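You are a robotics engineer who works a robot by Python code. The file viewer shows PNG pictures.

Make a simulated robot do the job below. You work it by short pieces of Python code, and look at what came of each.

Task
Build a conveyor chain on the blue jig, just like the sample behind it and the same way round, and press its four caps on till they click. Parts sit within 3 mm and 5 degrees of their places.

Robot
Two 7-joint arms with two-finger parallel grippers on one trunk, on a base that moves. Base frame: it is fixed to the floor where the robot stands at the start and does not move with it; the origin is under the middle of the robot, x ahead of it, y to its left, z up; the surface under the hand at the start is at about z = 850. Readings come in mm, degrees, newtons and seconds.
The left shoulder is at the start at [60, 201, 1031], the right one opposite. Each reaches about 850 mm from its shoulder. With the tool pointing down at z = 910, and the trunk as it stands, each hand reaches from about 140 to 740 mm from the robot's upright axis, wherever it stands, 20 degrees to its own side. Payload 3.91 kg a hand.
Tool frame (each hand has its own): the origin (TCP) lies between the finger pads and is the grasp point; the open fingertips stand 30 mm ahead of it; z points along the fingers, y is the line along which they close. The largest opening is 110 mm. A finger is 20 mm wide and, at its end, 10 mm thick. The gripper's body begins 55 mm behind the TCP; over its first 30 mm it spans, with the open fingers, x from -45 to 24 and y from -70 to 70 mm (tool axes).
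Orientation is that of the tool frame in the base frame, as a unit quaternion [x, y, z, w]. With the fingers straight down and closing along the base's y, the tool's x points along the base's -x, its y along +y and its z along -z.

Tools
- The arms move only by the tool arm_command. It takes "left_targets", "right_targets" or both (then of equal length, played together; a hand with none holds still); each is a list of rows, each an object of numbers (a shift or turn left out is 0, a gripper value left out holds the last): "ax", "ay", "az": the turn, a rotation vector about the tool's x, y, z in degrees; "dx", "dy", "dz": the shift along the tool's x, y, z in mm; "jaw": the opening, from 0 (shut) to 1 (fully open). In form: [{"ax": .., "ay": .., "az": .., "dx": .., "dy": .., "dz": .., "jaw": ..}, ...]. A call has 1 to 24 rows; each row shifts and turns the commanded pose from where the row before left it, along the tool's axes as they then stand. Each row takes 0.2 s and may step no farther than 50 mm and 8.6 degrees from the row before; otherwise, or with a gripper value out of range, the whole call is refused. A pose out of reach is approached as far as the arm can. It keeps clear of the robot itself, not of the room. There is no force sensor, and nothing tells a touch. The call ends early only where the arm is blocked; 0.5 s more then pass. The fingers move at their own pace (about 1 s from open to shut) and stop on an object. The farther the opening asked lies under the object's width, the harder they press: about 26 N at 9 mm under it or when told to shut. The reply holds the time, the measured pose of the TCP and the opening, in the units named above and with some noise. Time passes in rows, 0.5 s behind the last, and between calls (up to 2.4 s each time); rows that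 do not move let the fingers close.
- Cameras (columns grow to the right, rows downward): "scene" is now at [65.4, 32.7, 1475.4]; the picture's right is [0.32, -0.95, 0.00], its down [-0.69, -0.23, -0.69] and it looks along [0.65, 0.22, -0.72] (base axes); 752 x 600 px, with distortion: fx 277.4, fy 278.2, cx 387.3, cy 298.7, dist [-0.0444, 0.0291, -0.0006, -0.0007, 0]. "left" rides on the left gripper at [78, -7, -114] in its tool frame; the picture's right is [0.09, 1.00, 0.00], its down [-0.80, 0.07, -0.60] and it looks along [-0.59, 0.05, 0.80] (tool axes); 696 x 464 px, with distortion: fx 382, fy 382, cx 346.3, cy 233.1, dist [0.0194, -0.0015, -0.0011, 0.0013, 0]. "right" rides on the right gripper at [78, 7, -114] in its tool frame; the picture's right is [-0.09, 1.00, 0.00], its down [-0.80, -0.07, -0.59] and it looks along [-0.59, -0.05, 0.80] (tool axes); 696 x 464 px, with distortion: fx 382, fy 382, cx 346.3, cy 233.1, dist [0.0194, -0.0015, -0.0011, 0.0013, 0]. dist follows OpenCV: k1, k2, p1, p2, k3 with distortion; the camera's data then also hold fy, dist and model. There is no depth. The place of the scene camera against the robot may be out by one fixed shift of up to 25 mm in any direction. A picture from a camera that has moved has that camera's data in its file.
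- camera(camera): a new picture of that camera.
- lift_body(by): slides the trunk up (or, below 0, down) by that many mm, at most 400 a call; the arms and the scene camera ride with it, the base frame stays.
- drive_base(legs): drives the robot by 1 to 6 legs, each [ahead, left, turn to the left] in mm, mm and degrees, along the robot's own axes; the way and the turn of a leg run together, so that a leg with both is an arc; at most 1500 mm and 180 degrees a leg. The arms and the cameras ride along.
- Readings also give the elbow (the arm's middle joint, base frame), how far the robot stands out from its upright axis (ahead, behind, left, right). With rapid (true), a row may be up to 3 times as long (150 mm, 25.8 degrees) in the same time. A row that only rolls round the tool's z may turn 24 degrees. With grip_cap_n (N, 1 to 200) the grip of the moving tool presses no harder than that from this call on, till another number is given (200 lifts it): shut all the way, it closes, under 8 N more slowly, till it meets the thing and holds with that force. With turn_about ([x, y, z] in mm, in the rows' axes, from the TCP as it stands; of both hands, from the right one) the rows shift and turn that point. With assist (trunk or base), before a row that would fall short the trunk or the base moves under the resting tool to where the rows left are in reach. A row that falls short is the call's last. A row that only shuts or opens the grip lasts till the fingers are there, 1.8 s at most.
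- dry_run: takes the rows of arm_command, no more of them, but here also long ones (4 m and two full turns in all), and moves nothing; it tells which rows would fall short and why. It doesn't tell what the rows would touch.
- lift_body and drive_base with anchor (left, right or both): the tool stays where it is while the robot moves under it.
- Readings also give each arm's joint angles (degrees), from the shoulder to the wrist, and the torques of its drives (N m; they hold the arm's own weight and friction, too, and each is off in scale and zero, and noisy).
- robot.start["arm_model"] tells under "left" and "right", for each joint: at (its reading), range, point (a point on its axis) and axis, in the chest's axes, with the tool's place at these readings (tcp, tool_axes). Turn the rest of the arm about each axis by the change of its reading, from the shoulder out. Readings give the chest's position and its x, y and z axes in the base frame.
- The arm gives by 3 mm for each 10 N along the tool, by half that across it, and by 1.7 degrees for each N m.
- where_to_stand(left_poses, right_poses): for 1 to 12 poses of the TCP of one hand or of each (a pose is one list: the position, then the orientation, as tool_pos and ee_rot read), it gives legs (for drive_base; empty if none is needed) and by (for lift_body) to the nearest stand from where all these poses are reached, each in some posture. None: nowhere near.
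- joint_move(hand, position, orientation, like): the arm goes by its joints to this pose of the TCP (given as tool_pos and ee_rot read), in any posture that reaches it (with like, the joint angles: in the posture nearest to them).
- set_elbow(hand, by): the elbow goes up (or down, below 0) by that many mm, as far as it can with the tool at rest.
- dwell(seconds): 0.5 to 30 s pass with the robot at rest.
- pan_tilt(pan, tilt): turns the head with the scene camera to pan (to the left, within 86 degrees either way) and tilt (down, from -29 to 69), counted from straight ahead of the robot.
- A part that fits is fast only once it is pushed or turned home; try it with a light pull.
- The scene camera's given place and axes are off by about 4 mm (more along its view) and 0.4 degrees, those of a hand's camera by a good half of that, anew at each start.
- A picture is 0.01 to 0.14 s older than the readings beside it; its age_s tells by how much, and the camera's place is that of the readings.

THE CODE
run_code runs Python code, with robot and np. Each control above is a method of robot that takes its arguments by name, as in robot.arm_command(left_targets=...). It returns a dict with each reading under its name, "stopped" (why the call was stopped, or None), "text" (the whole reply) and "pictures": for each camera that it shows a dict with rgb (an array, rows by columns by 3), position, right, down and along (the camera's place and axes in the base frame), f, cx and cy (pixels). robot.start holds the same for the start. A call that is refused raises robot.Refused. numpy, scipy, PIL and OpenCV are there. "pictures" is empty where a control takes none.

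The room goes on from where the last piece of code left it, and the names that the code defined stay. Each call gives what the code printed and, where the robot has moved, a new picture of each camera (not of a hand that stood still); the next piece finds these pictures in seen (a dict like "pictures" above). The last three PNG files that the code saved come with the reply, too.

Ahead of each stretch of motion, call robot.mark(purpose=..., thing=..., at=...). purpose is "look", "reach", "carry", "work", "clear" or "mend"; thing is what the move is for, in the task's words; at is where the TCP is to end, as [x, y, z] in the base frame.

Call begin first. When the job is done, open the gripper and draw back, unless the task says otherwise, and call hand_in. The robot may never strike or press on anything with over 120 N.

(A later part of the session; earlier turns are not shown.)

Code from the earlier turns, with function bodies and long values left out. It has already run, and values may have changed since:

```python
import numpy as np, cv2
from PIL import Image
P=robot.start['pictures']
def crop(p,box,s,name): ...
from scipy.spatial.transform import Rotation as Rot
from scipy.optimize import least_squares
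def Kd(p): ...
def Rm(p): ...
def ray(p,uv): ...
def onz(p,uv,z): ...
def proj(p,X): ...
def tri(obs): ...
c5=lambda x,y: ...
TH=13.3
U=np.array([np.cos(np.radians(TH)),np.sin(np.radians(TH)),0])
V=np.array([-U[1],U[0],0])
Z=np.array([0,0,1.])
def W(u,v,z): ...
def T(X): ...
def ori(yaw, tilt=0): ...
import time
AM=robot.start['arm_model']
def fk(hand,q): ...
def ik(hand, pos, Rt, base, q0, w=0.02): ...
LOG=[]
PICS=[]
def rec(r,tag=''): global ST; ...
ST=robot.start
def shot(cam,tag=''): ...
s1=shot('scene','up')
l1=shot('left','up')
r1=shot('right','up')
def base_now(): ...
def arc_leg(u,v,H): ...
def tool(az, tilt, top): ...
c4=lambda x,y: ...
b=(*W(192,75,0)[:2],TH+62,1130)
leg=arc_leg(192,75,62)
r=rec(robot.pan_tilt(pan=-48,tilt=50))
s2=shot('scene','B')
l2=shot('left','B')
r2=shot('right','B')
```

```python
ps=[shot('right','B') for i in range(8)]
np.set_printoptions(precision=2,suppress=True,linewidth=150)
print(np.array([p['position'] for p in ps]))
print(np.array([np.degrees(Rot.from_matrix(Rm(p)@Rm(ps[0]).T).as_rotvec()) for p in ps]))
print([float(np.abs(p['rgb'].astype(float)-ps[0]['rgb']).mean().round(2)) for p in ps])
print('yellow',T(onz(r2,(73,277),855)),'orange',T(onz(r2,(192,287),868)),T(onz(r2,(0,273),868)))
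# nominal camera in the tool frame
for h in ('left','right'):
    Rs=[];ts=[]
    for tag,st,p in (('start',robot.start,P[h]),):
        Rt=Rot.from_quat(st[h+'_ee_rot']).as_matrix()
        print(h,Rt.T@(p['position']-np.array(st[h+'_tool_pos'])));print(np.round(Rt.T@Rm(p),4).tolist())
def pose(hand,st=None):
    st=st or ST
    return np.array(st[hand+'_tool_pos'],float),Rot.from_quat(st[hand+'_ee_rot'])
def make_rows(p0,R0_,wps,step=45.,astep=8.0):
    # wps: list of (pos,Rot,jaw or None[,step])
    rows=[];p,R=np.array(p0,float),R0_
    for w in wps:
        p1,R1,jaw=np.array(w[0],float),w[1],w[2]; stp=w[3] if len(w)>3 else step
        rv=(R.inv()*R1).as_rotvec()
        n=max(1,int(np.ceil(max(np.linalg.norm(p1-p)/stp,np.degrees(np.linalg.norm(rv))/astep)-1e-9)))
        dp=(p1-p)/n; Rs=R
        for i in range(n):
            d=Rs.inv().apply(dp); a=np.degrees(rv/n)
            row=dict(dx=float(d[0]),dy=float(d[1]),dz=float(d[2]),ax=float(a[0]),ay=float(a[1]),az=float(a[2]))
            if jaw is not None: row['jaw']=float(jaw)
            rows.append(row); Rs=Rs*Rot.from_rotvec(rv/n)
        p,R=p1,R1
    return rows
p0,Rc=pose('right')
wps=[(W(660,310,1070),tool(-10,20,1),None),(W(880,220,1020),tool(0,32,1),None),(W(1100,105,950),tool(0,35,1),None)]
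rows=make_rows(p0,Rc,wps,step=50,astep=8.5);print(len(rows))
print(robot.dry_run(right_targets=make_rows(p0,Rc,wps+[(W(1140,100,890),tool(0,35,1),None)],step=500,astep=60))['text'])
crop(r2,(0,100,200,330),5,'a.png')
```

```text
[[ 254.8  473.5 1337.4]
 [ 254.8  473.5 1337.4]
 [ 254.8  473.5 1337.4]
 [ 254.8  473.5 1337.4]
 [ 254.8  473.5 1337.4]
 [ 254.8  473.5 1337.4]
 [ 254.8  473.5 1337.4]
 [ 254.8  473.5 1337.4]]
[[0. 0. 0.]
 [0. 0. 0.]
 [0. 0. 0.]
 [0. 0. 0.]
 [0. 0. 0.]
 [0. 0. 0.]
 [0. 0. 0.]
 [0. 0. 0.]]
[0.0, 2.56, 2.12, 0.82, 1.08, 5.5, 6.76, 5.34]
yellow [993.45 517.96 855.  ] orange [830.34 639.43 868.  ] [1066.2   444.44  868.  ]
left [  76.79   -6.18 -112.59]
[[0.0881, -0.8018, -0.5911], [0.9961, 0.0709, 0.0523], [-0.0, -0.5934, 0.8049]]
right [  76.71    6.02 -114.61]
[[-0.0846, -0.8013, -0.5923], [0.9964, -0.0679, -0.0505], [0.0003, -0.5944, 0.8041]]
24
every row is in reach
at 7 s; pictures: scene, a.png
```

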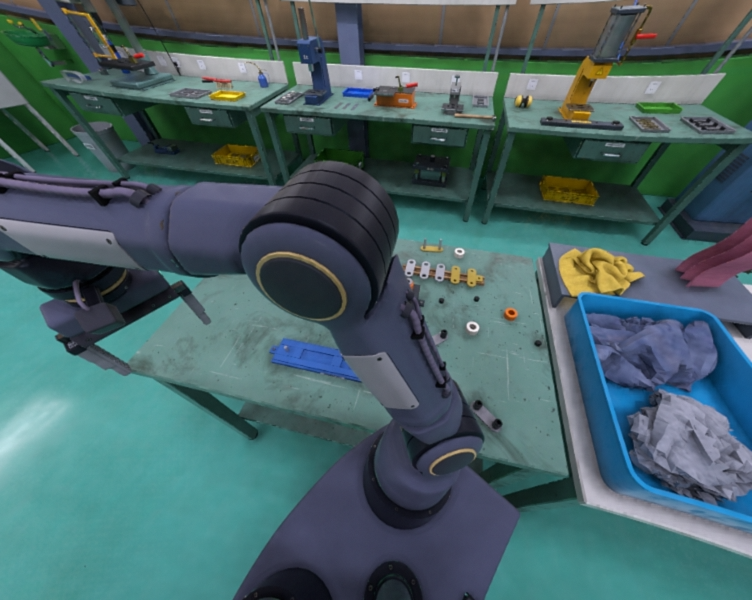

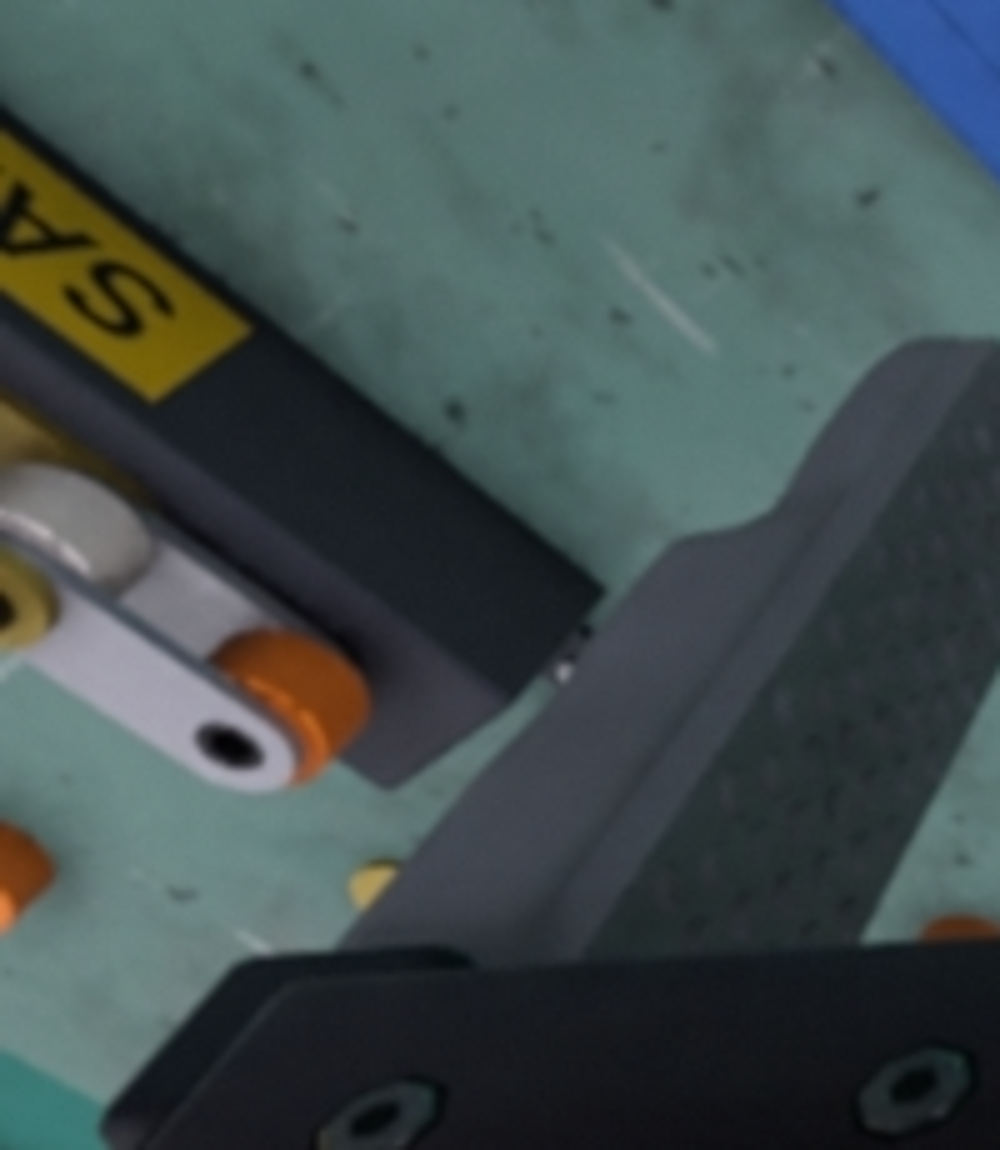

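```python
CMD={}
def sync(hand): CMD[hand]=pose(hand)
sync('right');sync('left')
def apply_rows(p,R,rows):
    for w in rows:
        p=p+R.apply([w.get('dx',0),w.get('dy',0),w.get('dz',0)]); R=R*Rot.from_rotvec(np.radians([w.get('ax',0),w.get('ay',0),w.get('az',0)]))
    return p,R
def send(hand,rows,tag='',**kw):
    for i in range(0,len(rows),24):
        ch=rows[i:i+24]
        r=rec(robot.arm_command(**{hand+'_targets':ch},**kw),tag)
        CMD[hand]=apply_rows(*CMD[hand],ch)
        if r.get('stopped') or 'short' in r['text']:
            print(r['text']); break
    p,R=pose(hand)
    print(tag,hand,'uvz',T(p),'meas-cmd',T(p-CMD[hand][0]),np.degrees((R*CMD[hand][1].inv()).as_rotvec()),'gap',r[hand+'_finger_gap'],'q',r[hand+'_joint angles'],'t',r['time'])
    return r
def go(hand,wps,tag='',step=48.,astep=8.4,**kw):
    return send(hand,make_rows(*CMD[hand],wps,step,astep),tag,**kw)
def snap(cam,tag='',n=4):
    ps=[robot.camera(camera=cam)['pictures'][cam] for i in range(n)]
    p=dict(ps[-1]); a=np.array([q['rgb'] for q in ps],float)
    p['rgb']=np.clip(a.mean(0)+.5,0,255).astype(np.uint8); p['cam']=cam;p['tag']=tag
    p['st']={k:v for k,v in ST.items() if k!='pictures'}; p['cmd']=CMD.get(cam); p['i']=len(PICS)
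    PICS.append(p); return p
robot.mark(purpose='reach',thing='far pin link',at=list(map(float,W(1140,100,890))))
r=go('right',wps[:1],'w1'); a1=snap('right','jig'); s3=snap('scene','w1')
print(r['text'])
crop(a1,(0,0,696,330),2,'a.png')
```

```text
w1 right uvz [ 661.03  310.36 1070.5 ] meas-cmd [1.03 0.36 0.5 ] [-0.12 -0.06  0.05] gap 110.2 q [-21.3, 17.9, -22.1, 109.9, -41.3, 54.1, -84.1] t 10.6
time: 10.6
left_tool_pos: [-99.8, 584.2, 1212.5]
left_ee_rot: [-0.606, 0.795, -0.001, 0.0]
left_finger_gap: 109.9
left_joint angles: [13.4, 2.5, 0.5, 88.1, -19.6, 85.1, -11.9]
left_joint torques: [-3.44, -6.83, 2.81, -7.28, 0.1, -0.02, -0.02]
left_elbow: [-121.1, 272.1, 1446.2]
right_tool_pos: [571.9, 454.1, 1070.5]
right_ee_rot: [0.984, 0.029, 0.174, -0.004]
right_finger_gap: 110.2
right_joint angles: [-21.3, 17.9, -22.1, 109.9, -41.3, 54.1, -84.1]
right_joint torques: [-3.32, -6.56, 1.45, -4.47, -0.24, 0.08, 0.11]
right_elbow: [479.6, 194.8, 1445.8]
right joints allow a turn about the tool's z of: [340.0, -90.0]
trunk travel left (down, up): [-574.0, 16.0]
robot x, y, heading: [172.9, 115.9, 74.7]
stands out: [501.0, 287.0, 455.0, 352.0]
chest position: [170.6, 117.4, 1130.1]
chest axes: [[0.2637, 0.9646, -0.0014], [-0.9646, 0.2637, -0.0003], [0.0, 0.0014, 1.0]]
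head pan, tilt: [-48.0, 50.0]
at 11 s; pictures: scene, right, a.png
```

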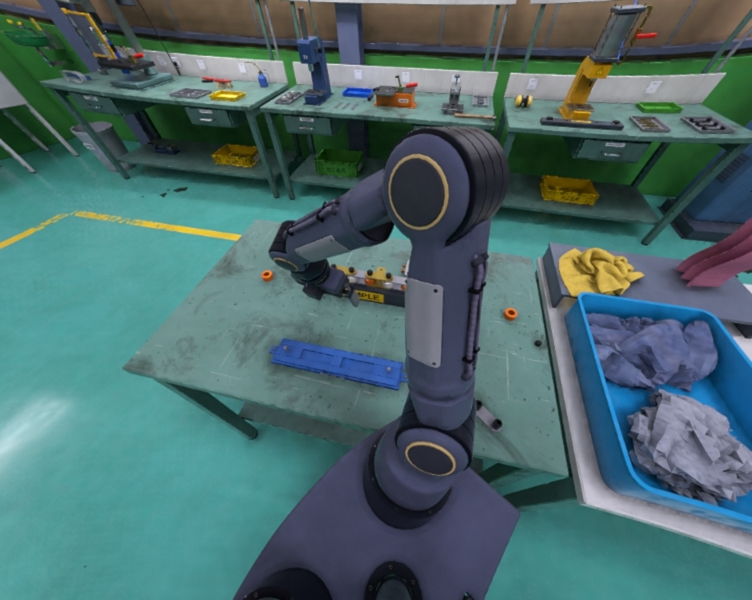

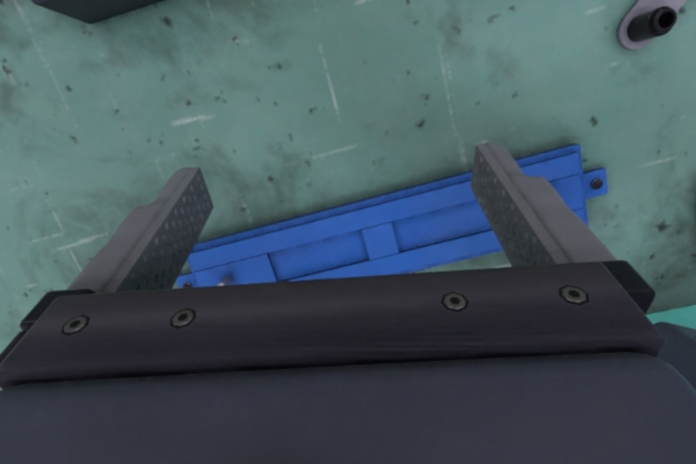

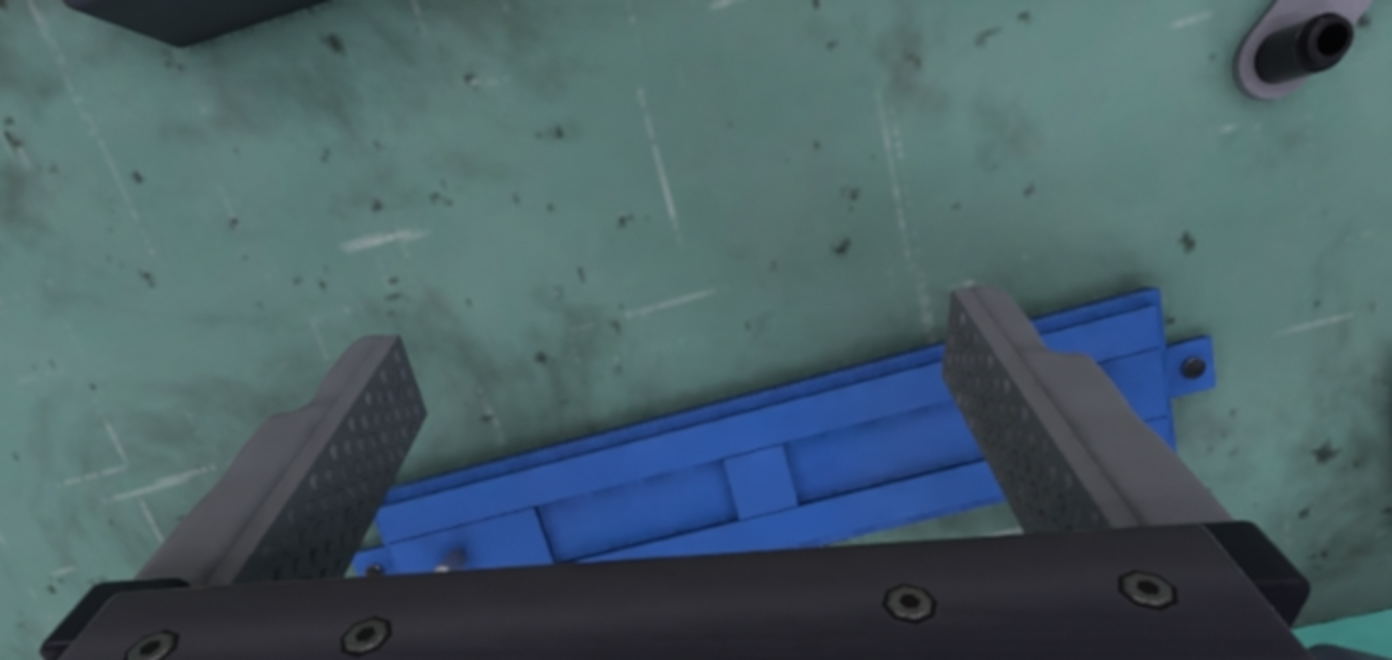

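```python
r=go('right',[(W(845,250,1050),tool(-4,30,1),None)],'w2'); a2=snap('right','sample'); s4=snap('scene','w2')
crop(a2,(0,0,696,330),2,'a.png')
crop(s4,(200,200,560,360),4,'b.png')
```

```text
w2 right uvz [ 843.33  248.25 1050.  ] meas-cmd [-1.67 -1.75 -0.  ] [0.25 0.02 0.38] gap 110.2 q [-0.4, 23.1, -29.4, 99.4, -46.0, 34.7, -108.0] t 12.8
at 13 s; pictures: scene, right, a.png, b.png
```

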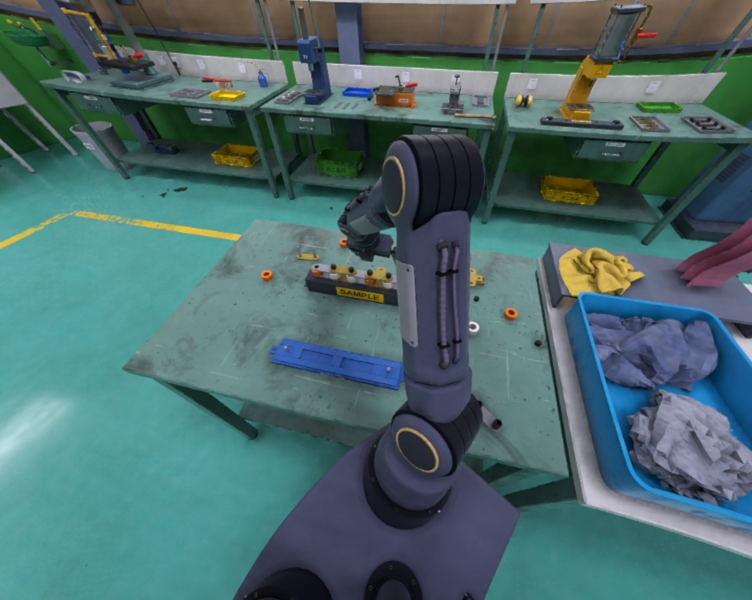

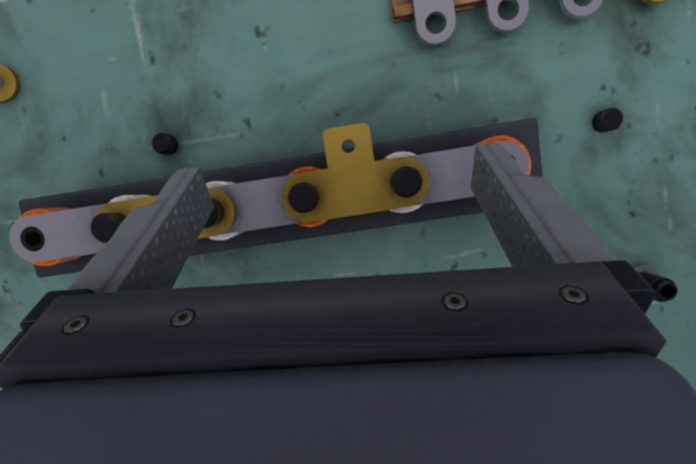

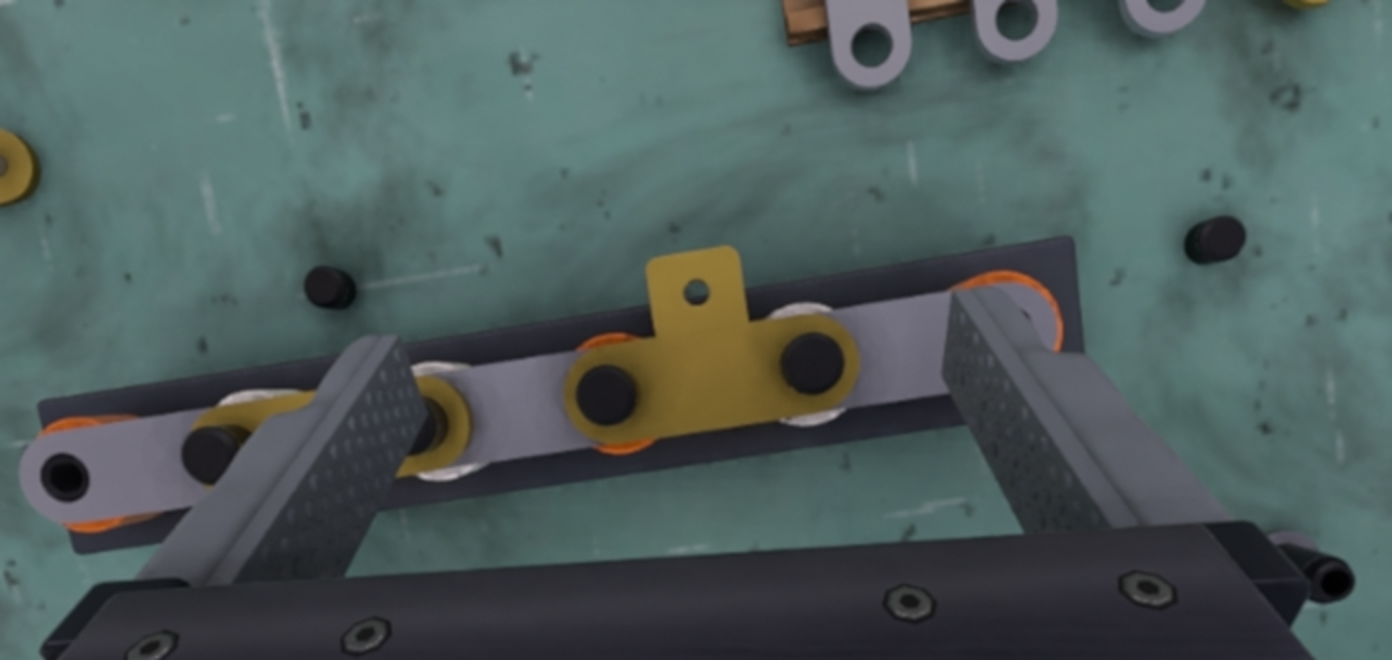

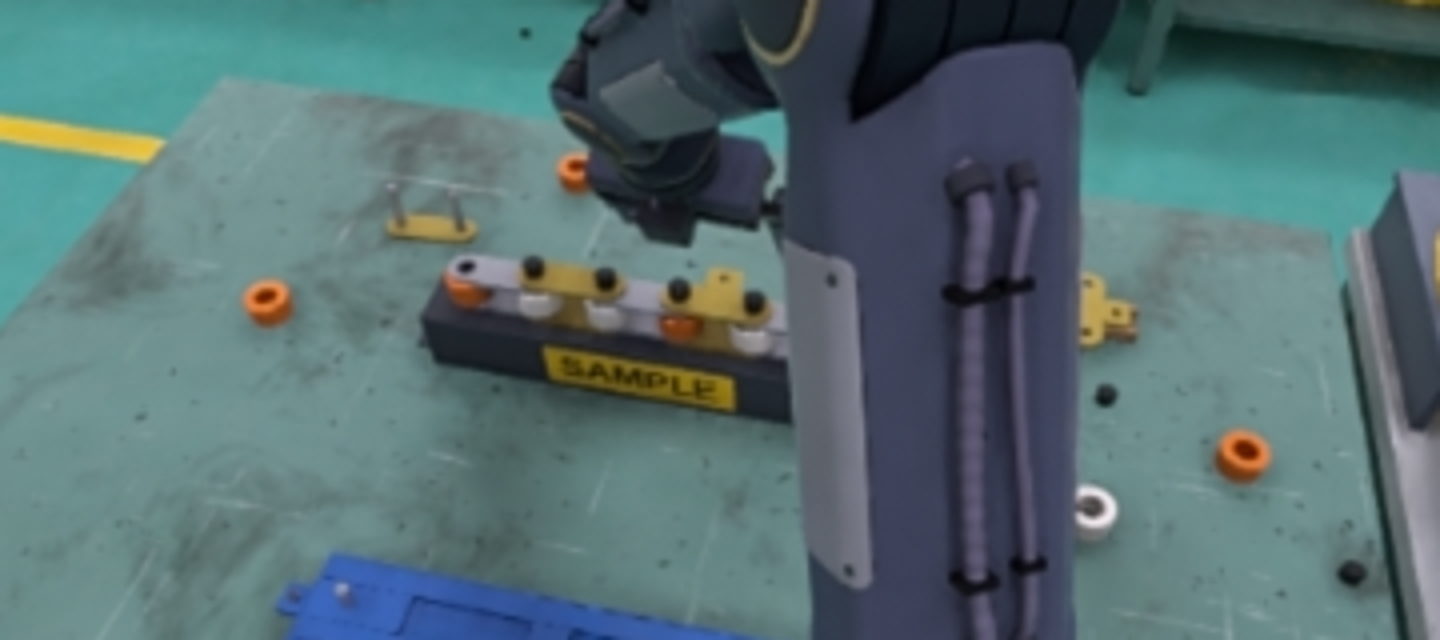

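```python
r=go('right',[(W(1095,100,975),tool(0,35,1),None)],'w3'); a3=snap('right','pinA')
crop(a3,(0,0,696,330),2,'a.png')
for p in PICS:
    if p['cam']=='right' and 'right_tool_pos' in p['st']:
        pt,Rt=pose('right',p['st']); print(p['tag'],Rt.inv().apply(p['position']-pt),np.degrees(Rot.from_matrix(Rt.as_matrix().T@Rm(p)).as_rotvec()))
```

```text
w3 right uvz [1095.86  100.7   977.1 ] meas-cmd [0.86 0.7  2.1 ] [ 0.13  0.11 -0.01] gap 110.2 q [51.9, 47.1, -1.5, 52.5, -25.6, 31.0, -158.1] t 15.7
start [  76.71    6.02 -114.61] [-27.63 -30.1   91.31]
jig [  80.08    7.71 -114.89] [-27.65 -30.16  91.47]
sample [  78.15    7.78 -111.96] [-27.78 -30.02  91.58]
pinA [  78.85    7.22 -113.03] [-27.64 -30.1   91.51]
at 16 s; pictures: scene, right, a.png
```

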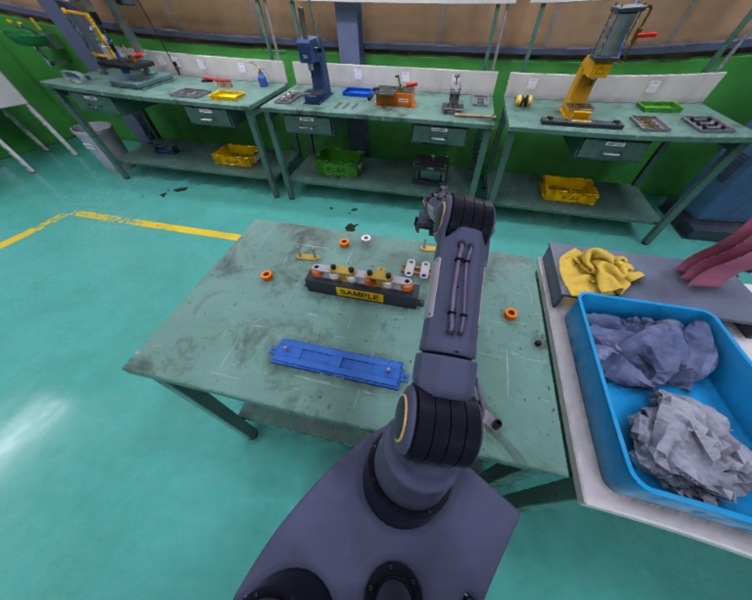

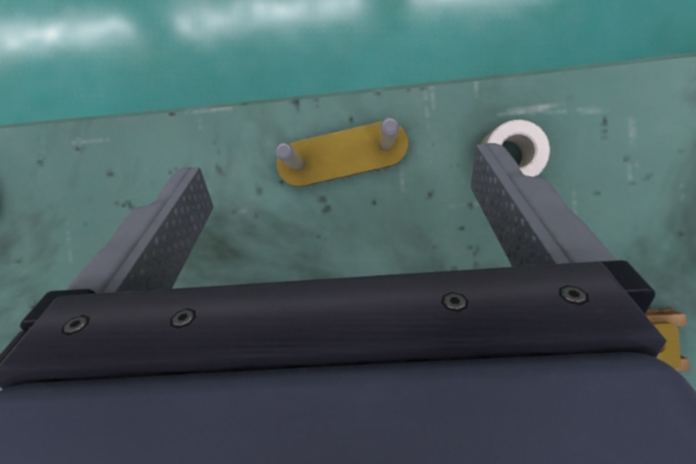

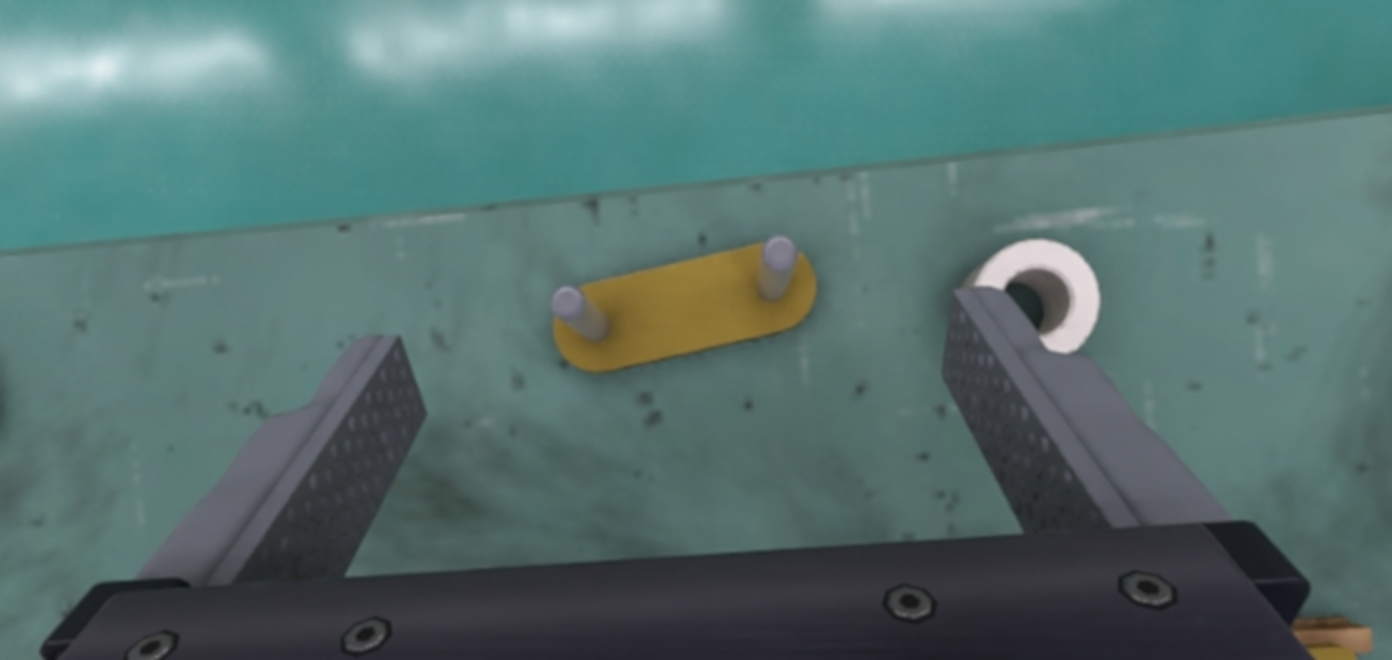

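```python
for p in (a1,a2,a3):
    pt,Rt=p['cmd']; print(p['tag'],Rt.inv().apply(p['position']-pt),np.degrees(Rot.from_matrix(Rt.as_matrix().T@Rm(p)).as_rotvec()))
def zoom(p,c,r=40,s=10,name='a.png',pts=None,gain=1.0,gamma=1.0,ret=False):
    rx,ry=(r,r) if np.isscalar(r) else r
    x0,y0=int(round(c[0]-rx)),int(round(c[1]-ry))
    img=p['rgb'] if isinstance(p,dict) else p
    im=np.array(Image.fromarray(img).crop((x0,y0,x0+2*rx,y0+2*ry)).resize((2*rx*s,2*ry*s),Image.BICUBIC))
    im=np.clip(255*(im/255.*gain)**gamma,0,255).astype(np.uint8).copy()
    g=10 if max(rx,ry)<=80 else 20
    for x in range((x0//g+1)*g,x0+2*rx,g):
        X=int((x-x0+.5)*s); cv2.line(im,(X,0),(X,8),(255,255,0),1); cv2.putText(im,str(x),(X-12,20),0,.38,(255,255,0),1)
    for y in range((y0//g+1)*g,y0+2*ry,g):
        Y=int((y-y0+.5)*s); cv2.line(im,(0,Y),(8,Y),(255,255,0),1); cv2.putText(im,str(y),(10,Y+4),0,.38,(255,255,0),1)
    cols=[(255,0,0),(0,255,0),(0,255,255),(255,0,255),(255,255,0),(255,255,255)]
    if pts is not None:
        for k,q in enumerate(pts):
            for a in np.reshape(q,(-1,2)):
                X,Y=(a[0]-x0+.5)*s,(a[1]-y0+.5)*s
                if abs(X)<1e4 and abs(Y)<1e4: cv2.circle(im,(int(X*4),int(Y*4)),5,cols[k%6],-1,cv2.LINE_AA,2)
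    if ret: return im
    Image.fromarray(im).save(name)
MR=Rot.from_rotvec(np.radians([-27.66,-30.1,91.47])); Mt=np.array([78,7,-114.])
tc=dict(a3); tc['position']=Mt; m=MR.as_matrix(); tc['right'],tc['down'],tc['along']=m[:,0],m[:,1],m[:,2]
tips=np.array([[x,y,30] for x in(-10,10) for y in(-55,55,-65,65)],float)
pp=proj(tc,tips);print(pp)
A=zoom(a3,(195,190),45,8,pts=[pp],gamma=.7,ret=True);B=zoom(a3,(490,170),45,8,pts=[pp],gamma=.7,ret=True)
Image.fromarray(np.hstack([A,B])).save('a.png')
zoom(a3,(343,152),(80,50),9,'b.png')
```

```text
jig [  81.05    6.85 -115.12] [-27.7  -30.02  91.42]
sample [  76.81   10.16 -112.7 ] [-27.5  -30.26  91.25]
pinA [  80.91    6.89 -114.13] [-27.6  -30.28  91.56]
[[225.11 209.03]
 [474.61 190.14]
 [203.2  210.65]
 [498.34 188.3 ]
 [211.78 168.67]
 [480.33 146.73]
 [188.25 170.51]
 [505.96 144.55]]
at 16 s; pictures: a.png, b.png
```

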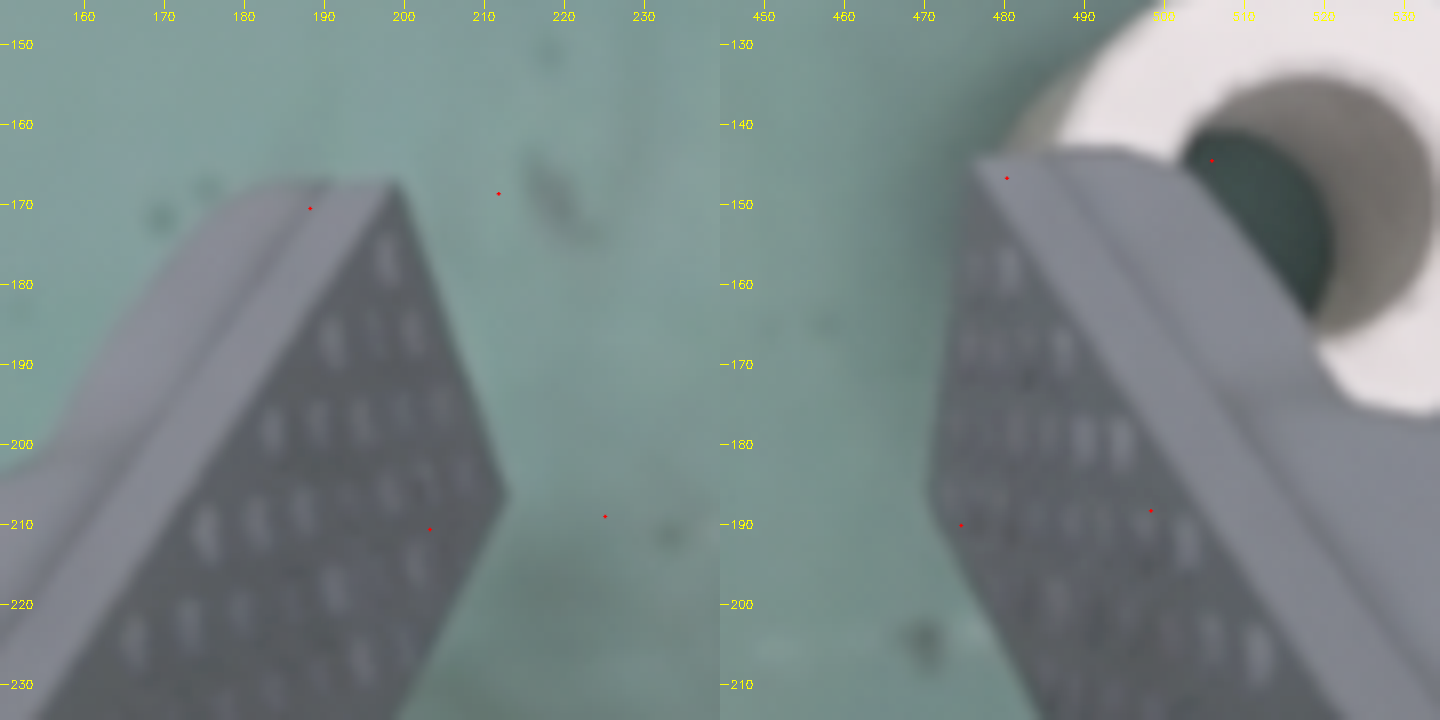

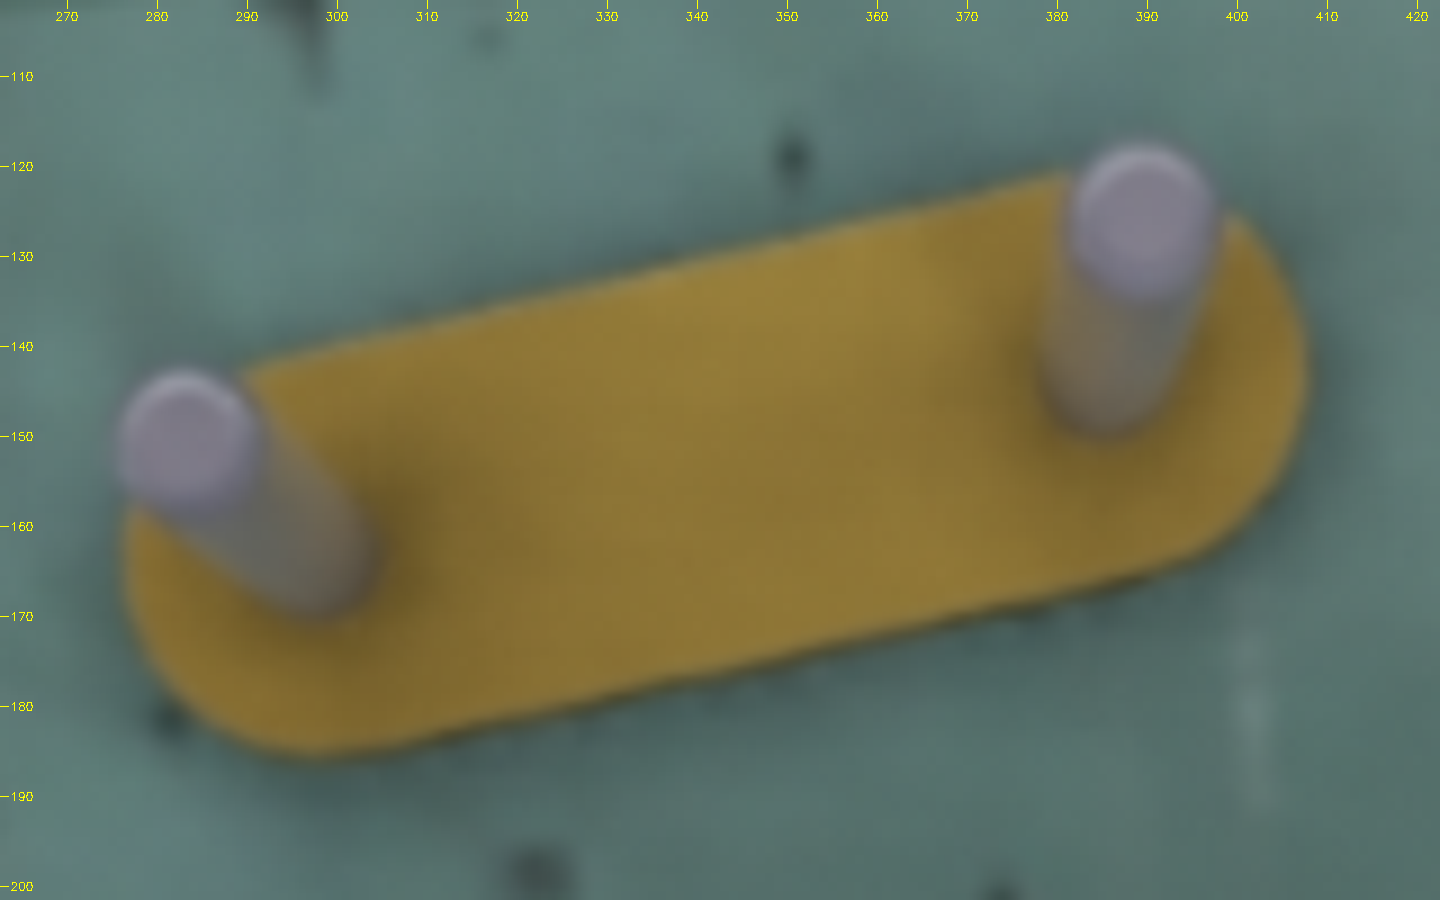

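```python
print(np.array([l[1]['left_tool_pos'] for l in LOG[1:]]).std(0,ddof=1))
lib=r'''
U0,U1,V0,V1=425,1195,-300,845
RES=0.5
def setpose(p,c,R):
    q=dict(p); q['position']=np.array(c,float); q['right'],q['down'],q['along']=R[:,0],R[:,1],R[:,2]; return q
def fastproj(p,X):
    K,d=Kd(p); Y=(X-np.array(p['position'],float))@Rm(p)
    z=np.where(Y[...,2]>1,Y[...,2],np.nan); x=Y[...,0]/z;y=Y[...,1]/z; r2=x*x+y*y
    f=1+d[0]*r2+d[1]*r2*r2
    xd=x*f+2*d[2]*x*y+d[3]*(r2+2*x*x); yd=y*f+d[2]*(r2+2*y*y)+2*d[3]*x*y
    o=np.stack([K[0,0]*xd+K[0,2],K[1,1]*yd+K[1,2]],-1); o[r2>4]=np.nan
    return o
def ortho(p,z,box=(U0,U1,V0,V1),res=RES,img=None,interp=cv2.INTER_CUBIC):
    # rows: u from high to low; cols: v from high to low (as seen from the robot)
    us=np.arange(box[1],box[0],-res); vs=np.arange(box[3],box[2],-res)
    X=us[:,None,None]*U+vs[None,:,None]*V+z*Z
    m=np.nan_to_num(fastproj(p,X),nan=-100).astype(np.float32)
    return cv2.remap(p['rgb'] if img is None else img,m[...,0],m[...,1],interp)
def tablemask(p):
    a=cv2.GaussianBlur(p['rgb'],(0,0),2.0).astype(float); r,g,b=a[...,0],a[...,1],a[...,2]
    m=((g>r*1.08)&(g>b*0.97)&(g<r*1.6)&(g>55)).astype(np.uint8)
    m=cv2.morphologyEx(m,cv2.MORPH_CLOSE,np.ones((5,5),np.uint8))
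    m[:2]=0;m[-2:]=0;m[:,:2]=0;m[:,-2:]=0
    return cv2.erode(m,np.ones((7,7),np.uint8))
def feat(p,z,box=(U0,U1,V0,V1)):
    g=np.log(p['rgb'].astype(np.float32).mean(2)+5)
    o=ortho(p,z,box,img=g); m=ortho(p,z,box,img=tablemask(p),interp=cv2.INTER_NEAREST).astype(np.float32)
    bl=lambda s:cv2.GaussianBlur(o*m,(0,0),s)/(cv2.GaussianBlur(m,(0,0),s)+1e-6)
    return (bl(1.5)-bl(8))*m,m
def match(fa,ma,fb,mb,r,c,h=26,s=24):
    if min(r,c)<h+s or r+h+s>=fa.shape[0] or c+h+s>=fa.shape[1]: return None
    if ma[r-h:r+h+1,c-h:c+h+1].mean()<.85 or mb[r-h:r+h+1,c-h:c+h+1].mean()<.85: return None
    cc=cv2.matchTemplate(fb[r-h-s:r+h+s+1,c-h-s:c+h+s+1],fa[r-h:r+h+1,c-h:c+h+1],cv2.TM_CCOEFF_NORMED)
    i,j=np.unravel_index(cc.argmax(),cc.shape)
    if min(i,j)==0 or max(i,j)==2*s: return None
    di=(cc[i-1,j]-cc[i+1,j])/(2*(cc[i-1,j]-2*cc[i,j]+cc[i+1,j])); dj=(cc[i,j-1]-cc[i,j+1])/(2*(cc[i,j-1]-2*cc[i,j]+cc[i,j+1]))
    return i+di-s,j+dj-s,cc[i,j]
'''
exec(lib)
for p,st in ((l1,LOG[0][1]),(r1,LOG[0][1]),(s1,LOG[0][1]),(l2,LOG[2][1]),(r2,LOG[2][1]),(s2,LOG[2][1])): p['st']=st
L0=PICS[1];R0p=PICS[2]
HP=[L0,R0p,l1,r1,r2,a1,a2,a3]
ims=[ortho(p,850,res=1.6) for p in HP]
Image.fromarray(np.vstack([np.hstack(ims[i:i+2]) for i in (0,2,4,6)])).save('a.png')
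```

```text
[1.09 0.44 0.51]
at 16 s; pictures: a.png
```

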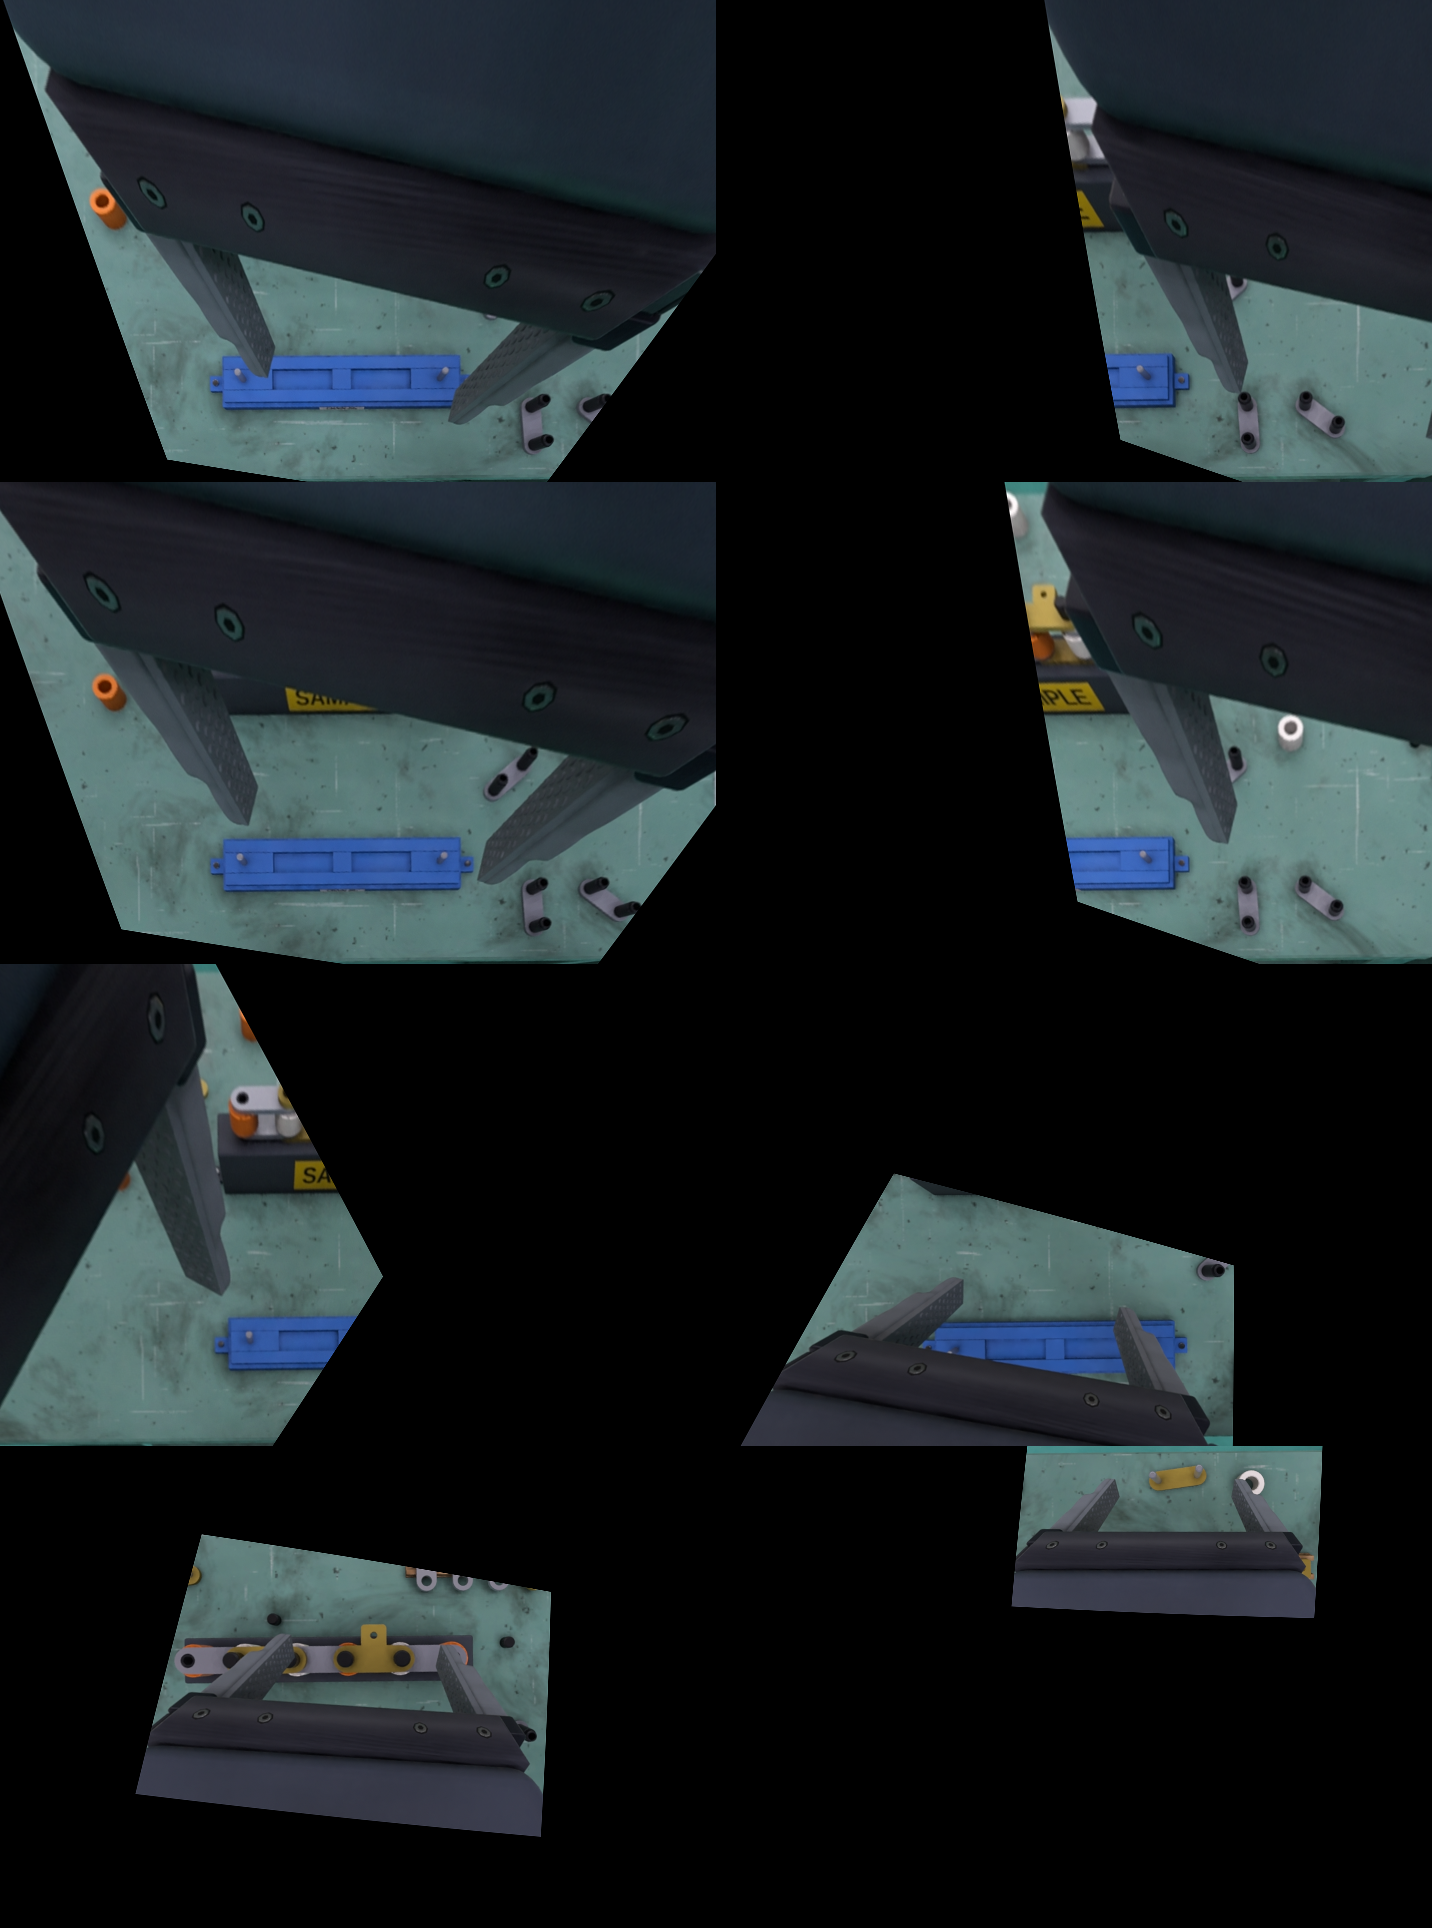

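```python
lib2=r'''
NOM={'right':(np.array([78,7,-114.]),Rot.from_rotvec(np.radians([-27.66,-30.1,91.47]))),
     'left':(np.array([78,-7,-114.]),None)}
m_=NOM['right'][1].as_matrix(); Fy=np.diag([1,-1,1.]); Fx=np.diag([-1,1,1.])
NOM['left']=(NOM['left'][0],Rot.from_matrix(Fy@m_@Fx))
def toolest(p):
    h=p['cam']; t,R=NOM[h]
    Rc=Rot.from_matrix(Rm(p))*R.inv(); pc=np.array(p['position'])-Rc.apply(t)
    pt,Rt=pose(h,p['st'])
    Ra=Rot.concatenate([Rc,Rt]).mean()
    return (pc+pt)/2,Ra
def stand_of(p):
    x,y,h=p['st']['robot x, y, heading']
    for k,s in enumerate(STANDS):
        if np.hypot(x-s[0],y-s[1])<3 and abs(h-s[2])<.5: return k
    STANDS.append((x,y,h)); return len(STANDS)-1
def mount(h,d=None):
    d=CAL[h] if d is None else d
    return NOM[h][0]+d[:3],Rot.from_rotvec(np.radians(d[3:6]))*NOM[h][1]
def toolworld(p,di=None,ds=None):
    pt,Rt=p['te']; di=p.get('d',np.zeros(6)) if di is None else di
    k=p['stand']; ds=CAL['stand'].get(k,np.zeros(3)) if ds is None else ds
    Rs=Rot.from_euler('z',ds[2],degrees=True); o=np.array([*STANDS[k][:2],0])
    return Rs.apply(pt+di[:3]-o)+o+np.array([ds[0],ds[1],0]),Rs*Rot.from_rotvec(np.radians(di[3:]))*Rt
def campose(p,dm=None,di=None,ds=None):
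    pt,Rt=toolworld(p,di,ds); t,R=mount(p['cam'],dm)
    return pt+Rt.apply(t),(Rt*R).as_matrix()
def prep(p):
    if 'te' not in p: p['te']=toolest(p); p['stand']=stand_of(p)
    return p
def C(p): prep(p); return setpose(p,*campose(p))
def TC(p):
    t,R=mount(p['cam']); return setpose(p,t,R.as_matrix())
def normpts(p,uv):
    K,d=Kd(p); n=cv2.undistortPointsIter(np.array(uv,float).reshape(-1,1,2),K,d,None,None,(3,50,1e-9)).reshape(-1,2)
    return np.c_[n,np.ones(len(n))]
def getfeat(p,force=False):
    if force or 'F' not in p:
        c=C(p); f,m=feat(c,CAL['zt']); p['F']=(f.astype(np.float16),m.astype(np.uint8),{k:v for k,v in c.items() if k in('position','right','down','along','f','fy','cx','cy','dist')},CAL['zt'])
    f,m,c,z=p['F']; return f.astype(np.float32),m,c,z
def pairmatch(pa,pb,s=24,thr=.72,nmax=60):
    ma,mb=pa['F'][1],pb['F'][1]
    both=ma&mb
    if both.sum()<6000: return None
    fa,ma,ca,za=getfeat(pa); fb,mb,cb,zb=getfeat(pb)
    both=cv2.erode(both,np.ones((25,25),np.uint8))
    if both.sum()==0: return None
    cs=cv2.goodFeaturesToTrack(fa,nmax,.02,22,mask=both,blockSize=15)
    if cs is None: return None
    A=[];B=[];D=[]
    for c,r in cs.reshape(-1,2).astype(int):
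        o=match(fa,ma,fb,mb,r,c,h=22,s=s)
        if o is None or o[2]<thr: continue
        A.append(W(U1-r*RES,V1-c*RES,za));B.append(W(U1-(r+o[0])*RES,V1-(c+o[1])*RES,zb));D.append(o[:2])
    if len(A)<3: return None
    A,B,D=np.array(A),np.array(B),np.array(D)
    ok=np.linalg.norm(D-np.median(D,0),axis=1)<max(3,s*.4)
    if ok.sum()<3: return None
    return normpts(pa,proj(ca,A[ok])),normpts(pb,proj(cb,B[ok]))
def BA(HP,PAIRS,TIPS,verbose=True,sp=.7,sr=.12):
    ns=len(STANDS); n=len(HP); o1=17; o2=o1+3*ns
    x0=np.r_[CAL['left'],CAL['right'],CAL['zt'],CAL['fing'],np.concatenate([CAL['stand'].get(k,np.zeros(3)) for k in range(ns)]),np.concatenate([p.get('d',np.zeros(6)) for p in HP])]
    idx={id(p):i for i,p in enumerate(HP)}
    prs=[(idx[a],idx[b],m) for (a,b),m in PAIRS.items() if m is not None and a in idx and b in idx]
    def f(x,parts=False):
        dm={'left':x[:6],'right':x[6:12]}; zt=x[12]; fg=x[13:17]
        cp=[campose(p,dm[p['cam']],x[o2+6*i:o2+6*i+6],x[o1+3*p['stand']:o1+3*p['stand']+3]) for i,p in enumerate(HP)]
        res=[]
        for a,b,(na,nb) in prs:
            X=[];sg=0
            for k,nn in((a,na),(b,nb)):
                r=nn@cp[k][1].T; t=(zt-cp[k][0][2])/r[:,2]; X.append(cp[k][0][:2]+r[:,:2]*t[:,None])
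                sg=sg+(t/382*np.linalg.norm(r,axis=1)/abs(r[:,2])*.3)**2
            e=((X[0]-X[1])/np.sqrt(sg)[:,None]).ravel(); res.append(np.sign(e)*np.sqrt(4*np.log1p(e*e/4)))
        rt=[]
        for h,gap,sx,sy,nn in TIPS:
            t,R=mount(h,dm[h]); Y=R.inv().apply(np.array([sx*(10+fg[2])+fg[3],sy*(gap/2+fg[0]),30+fg[1]])-t); rt.append((Y[:2]/Y[2]-nn[:2])*382/.5)
        pri=[x[:3]/3,x[3:6]/.3,x[6:9]/3,x[9:12]/.3,[(zt-850)/5],fg/[2,1,.5,.2],x[o1:o1+3]/.001,(x[o1+3:o2].reshape(-1,3)/[2,2,.2]).ravel(),(x[o2:].reshape(-1,6)/([sp]*3+[sr]*3)).ravel()]
        if parts: return np.concatenate(res),np.concatenate(rt)
        return np.concatenate(res+rt+pri)
    s=least_squares(f,x0,method='lm',max_nfev=12*len(x0)); x=s.x
    sd=np.sqrt(np.diag(np.linalg.inv(s.jac.T@s.jac)))
    CAL['left'],CAL['right'],CAL['zt'],CAL['fing']=x[:6],x[6:12],x[12],x[13:17]
    for k in range(ns): CAL['stand'][k]=x[o1+3*k:o1+3*k+3]
    for i,p in enumerate(HP): p['d']=x[o2+6*i:o2+6*i+6]
    if verbose:
        a,b=f(x,True); print('n',len(a)//2,'rms',a.std().round(2),'tips',b.std().round(2))
        print('left',x[:6],sd[:6]);print('right',x[6:12],sd[6:12]);print('zt',x[12].round(2),sd[12].round(2),'fing',x[13:17],sd[13:17]);print('stands',x[o1:o2].reshape(-1,3).tolist() and x[o1:o2].reshape(-1,3))
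        print('pose dev rms',x[o2:].reshape(-1,6).std(0))
def addpairs(HP,new,s=24):
    for p in new:
        prep(p); getfeat(p)
    for p in new:
        for q in HP:
            if q is p or (id(q),id(p)) in PAIRS or (id(p),id(q)) in PAIRS or 'F' not in q: continue
            PAIRS[(id(q),id(p))]=pairmatch(q,p,s=s)
'''
exec(lib2)
STANDS=[];CAL={'left':np.zeros(6),'right':np.zeros(6),'zt':850.,'fing':np.zeros(4),'stand':{}};PAIRS={}
print(Rot.from_quat(robot.start['left_ee_rot']).as_matrix().T@Rm(L0)-NOM['left'][1].as_matrix())
t=time.time();addpairs(HP,HP,s=28)
nm={id(p):p['cam'][0]+p['tag'] for p in HP}
print([(nm[a],nm[b],len(m[0])) for (a,b),m in PAIRS.items() if m is not None],time.time()-t)
A=zoom(l1,(195,165),45,8,gamma=.7,ret=True);B=zoom(l1,(490,190),45,8,gamma=.7,ret=True)
Image.fromarray(np.hstack([A,B])).save('a.png')
TIPS=[('right',110.2,sx,sy,normpts(a3,[uv])[0]) for sx,sy,uv in((1,-1,(199.2,166.8)),(-1,-1,(213.2,206.3)),(1,1,(476.0,144.2)),(-1,1,(470.4,186.3)))]
BA(HP,PAIRS,TIPS);print(time.time()-t)
```

```text
[[ 0. -0.  0.]
 [-0.  0.  0.]
 [-0.  0.  0.]]
[('rstart', 'lstart', 18), ('lup', 'lstart', 58), ('rup', 'lstart', 22), ('rB', 'lstart', 58), ('rjig', 'lstart', 39), ('lup', 'rstart', 33), ('rup', 'rstart', 52), ('rjig', 'rstart', 18), ('rup', 'lup', 41), ('rB', 'lup', 58), ('rjig', 'lup', 50), ('rsample', 'lup', 5), ('rB', 'rup', 8), ('rjig', 'rup', 23), ('rsample', 'rup', 7), ('rjig', 'rB', 48), ('rsample', 'rB', 6), ('rsample', 'rjig', 3)] 18.172189950942993
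n 547 rms 0.21 tips 0.28
left [-2.43  1.28  1.63  0.12 -0.05 -0.15] [1.15 1.02 1.49 0.09 0.09 0.12]
right [-2.12  2.94  0.66 -0.11  0.01 -0.06] [0.67 0.24 1.38 0.06 0.07 0.08]
zt 850.36 1.64 fing [ 1.04 -0.18 -0.38 -0.02] [0.49 0.87 0.14 0.2 ]
stands [[ 0.    0.    0.  ]
 [-0.22 -0.6  -0.05]]
pose dev rms [0.15 0.46 0.39 0.04 0.01 0.01]
20.74807095527649
at 16 s; pictures: a.png
```

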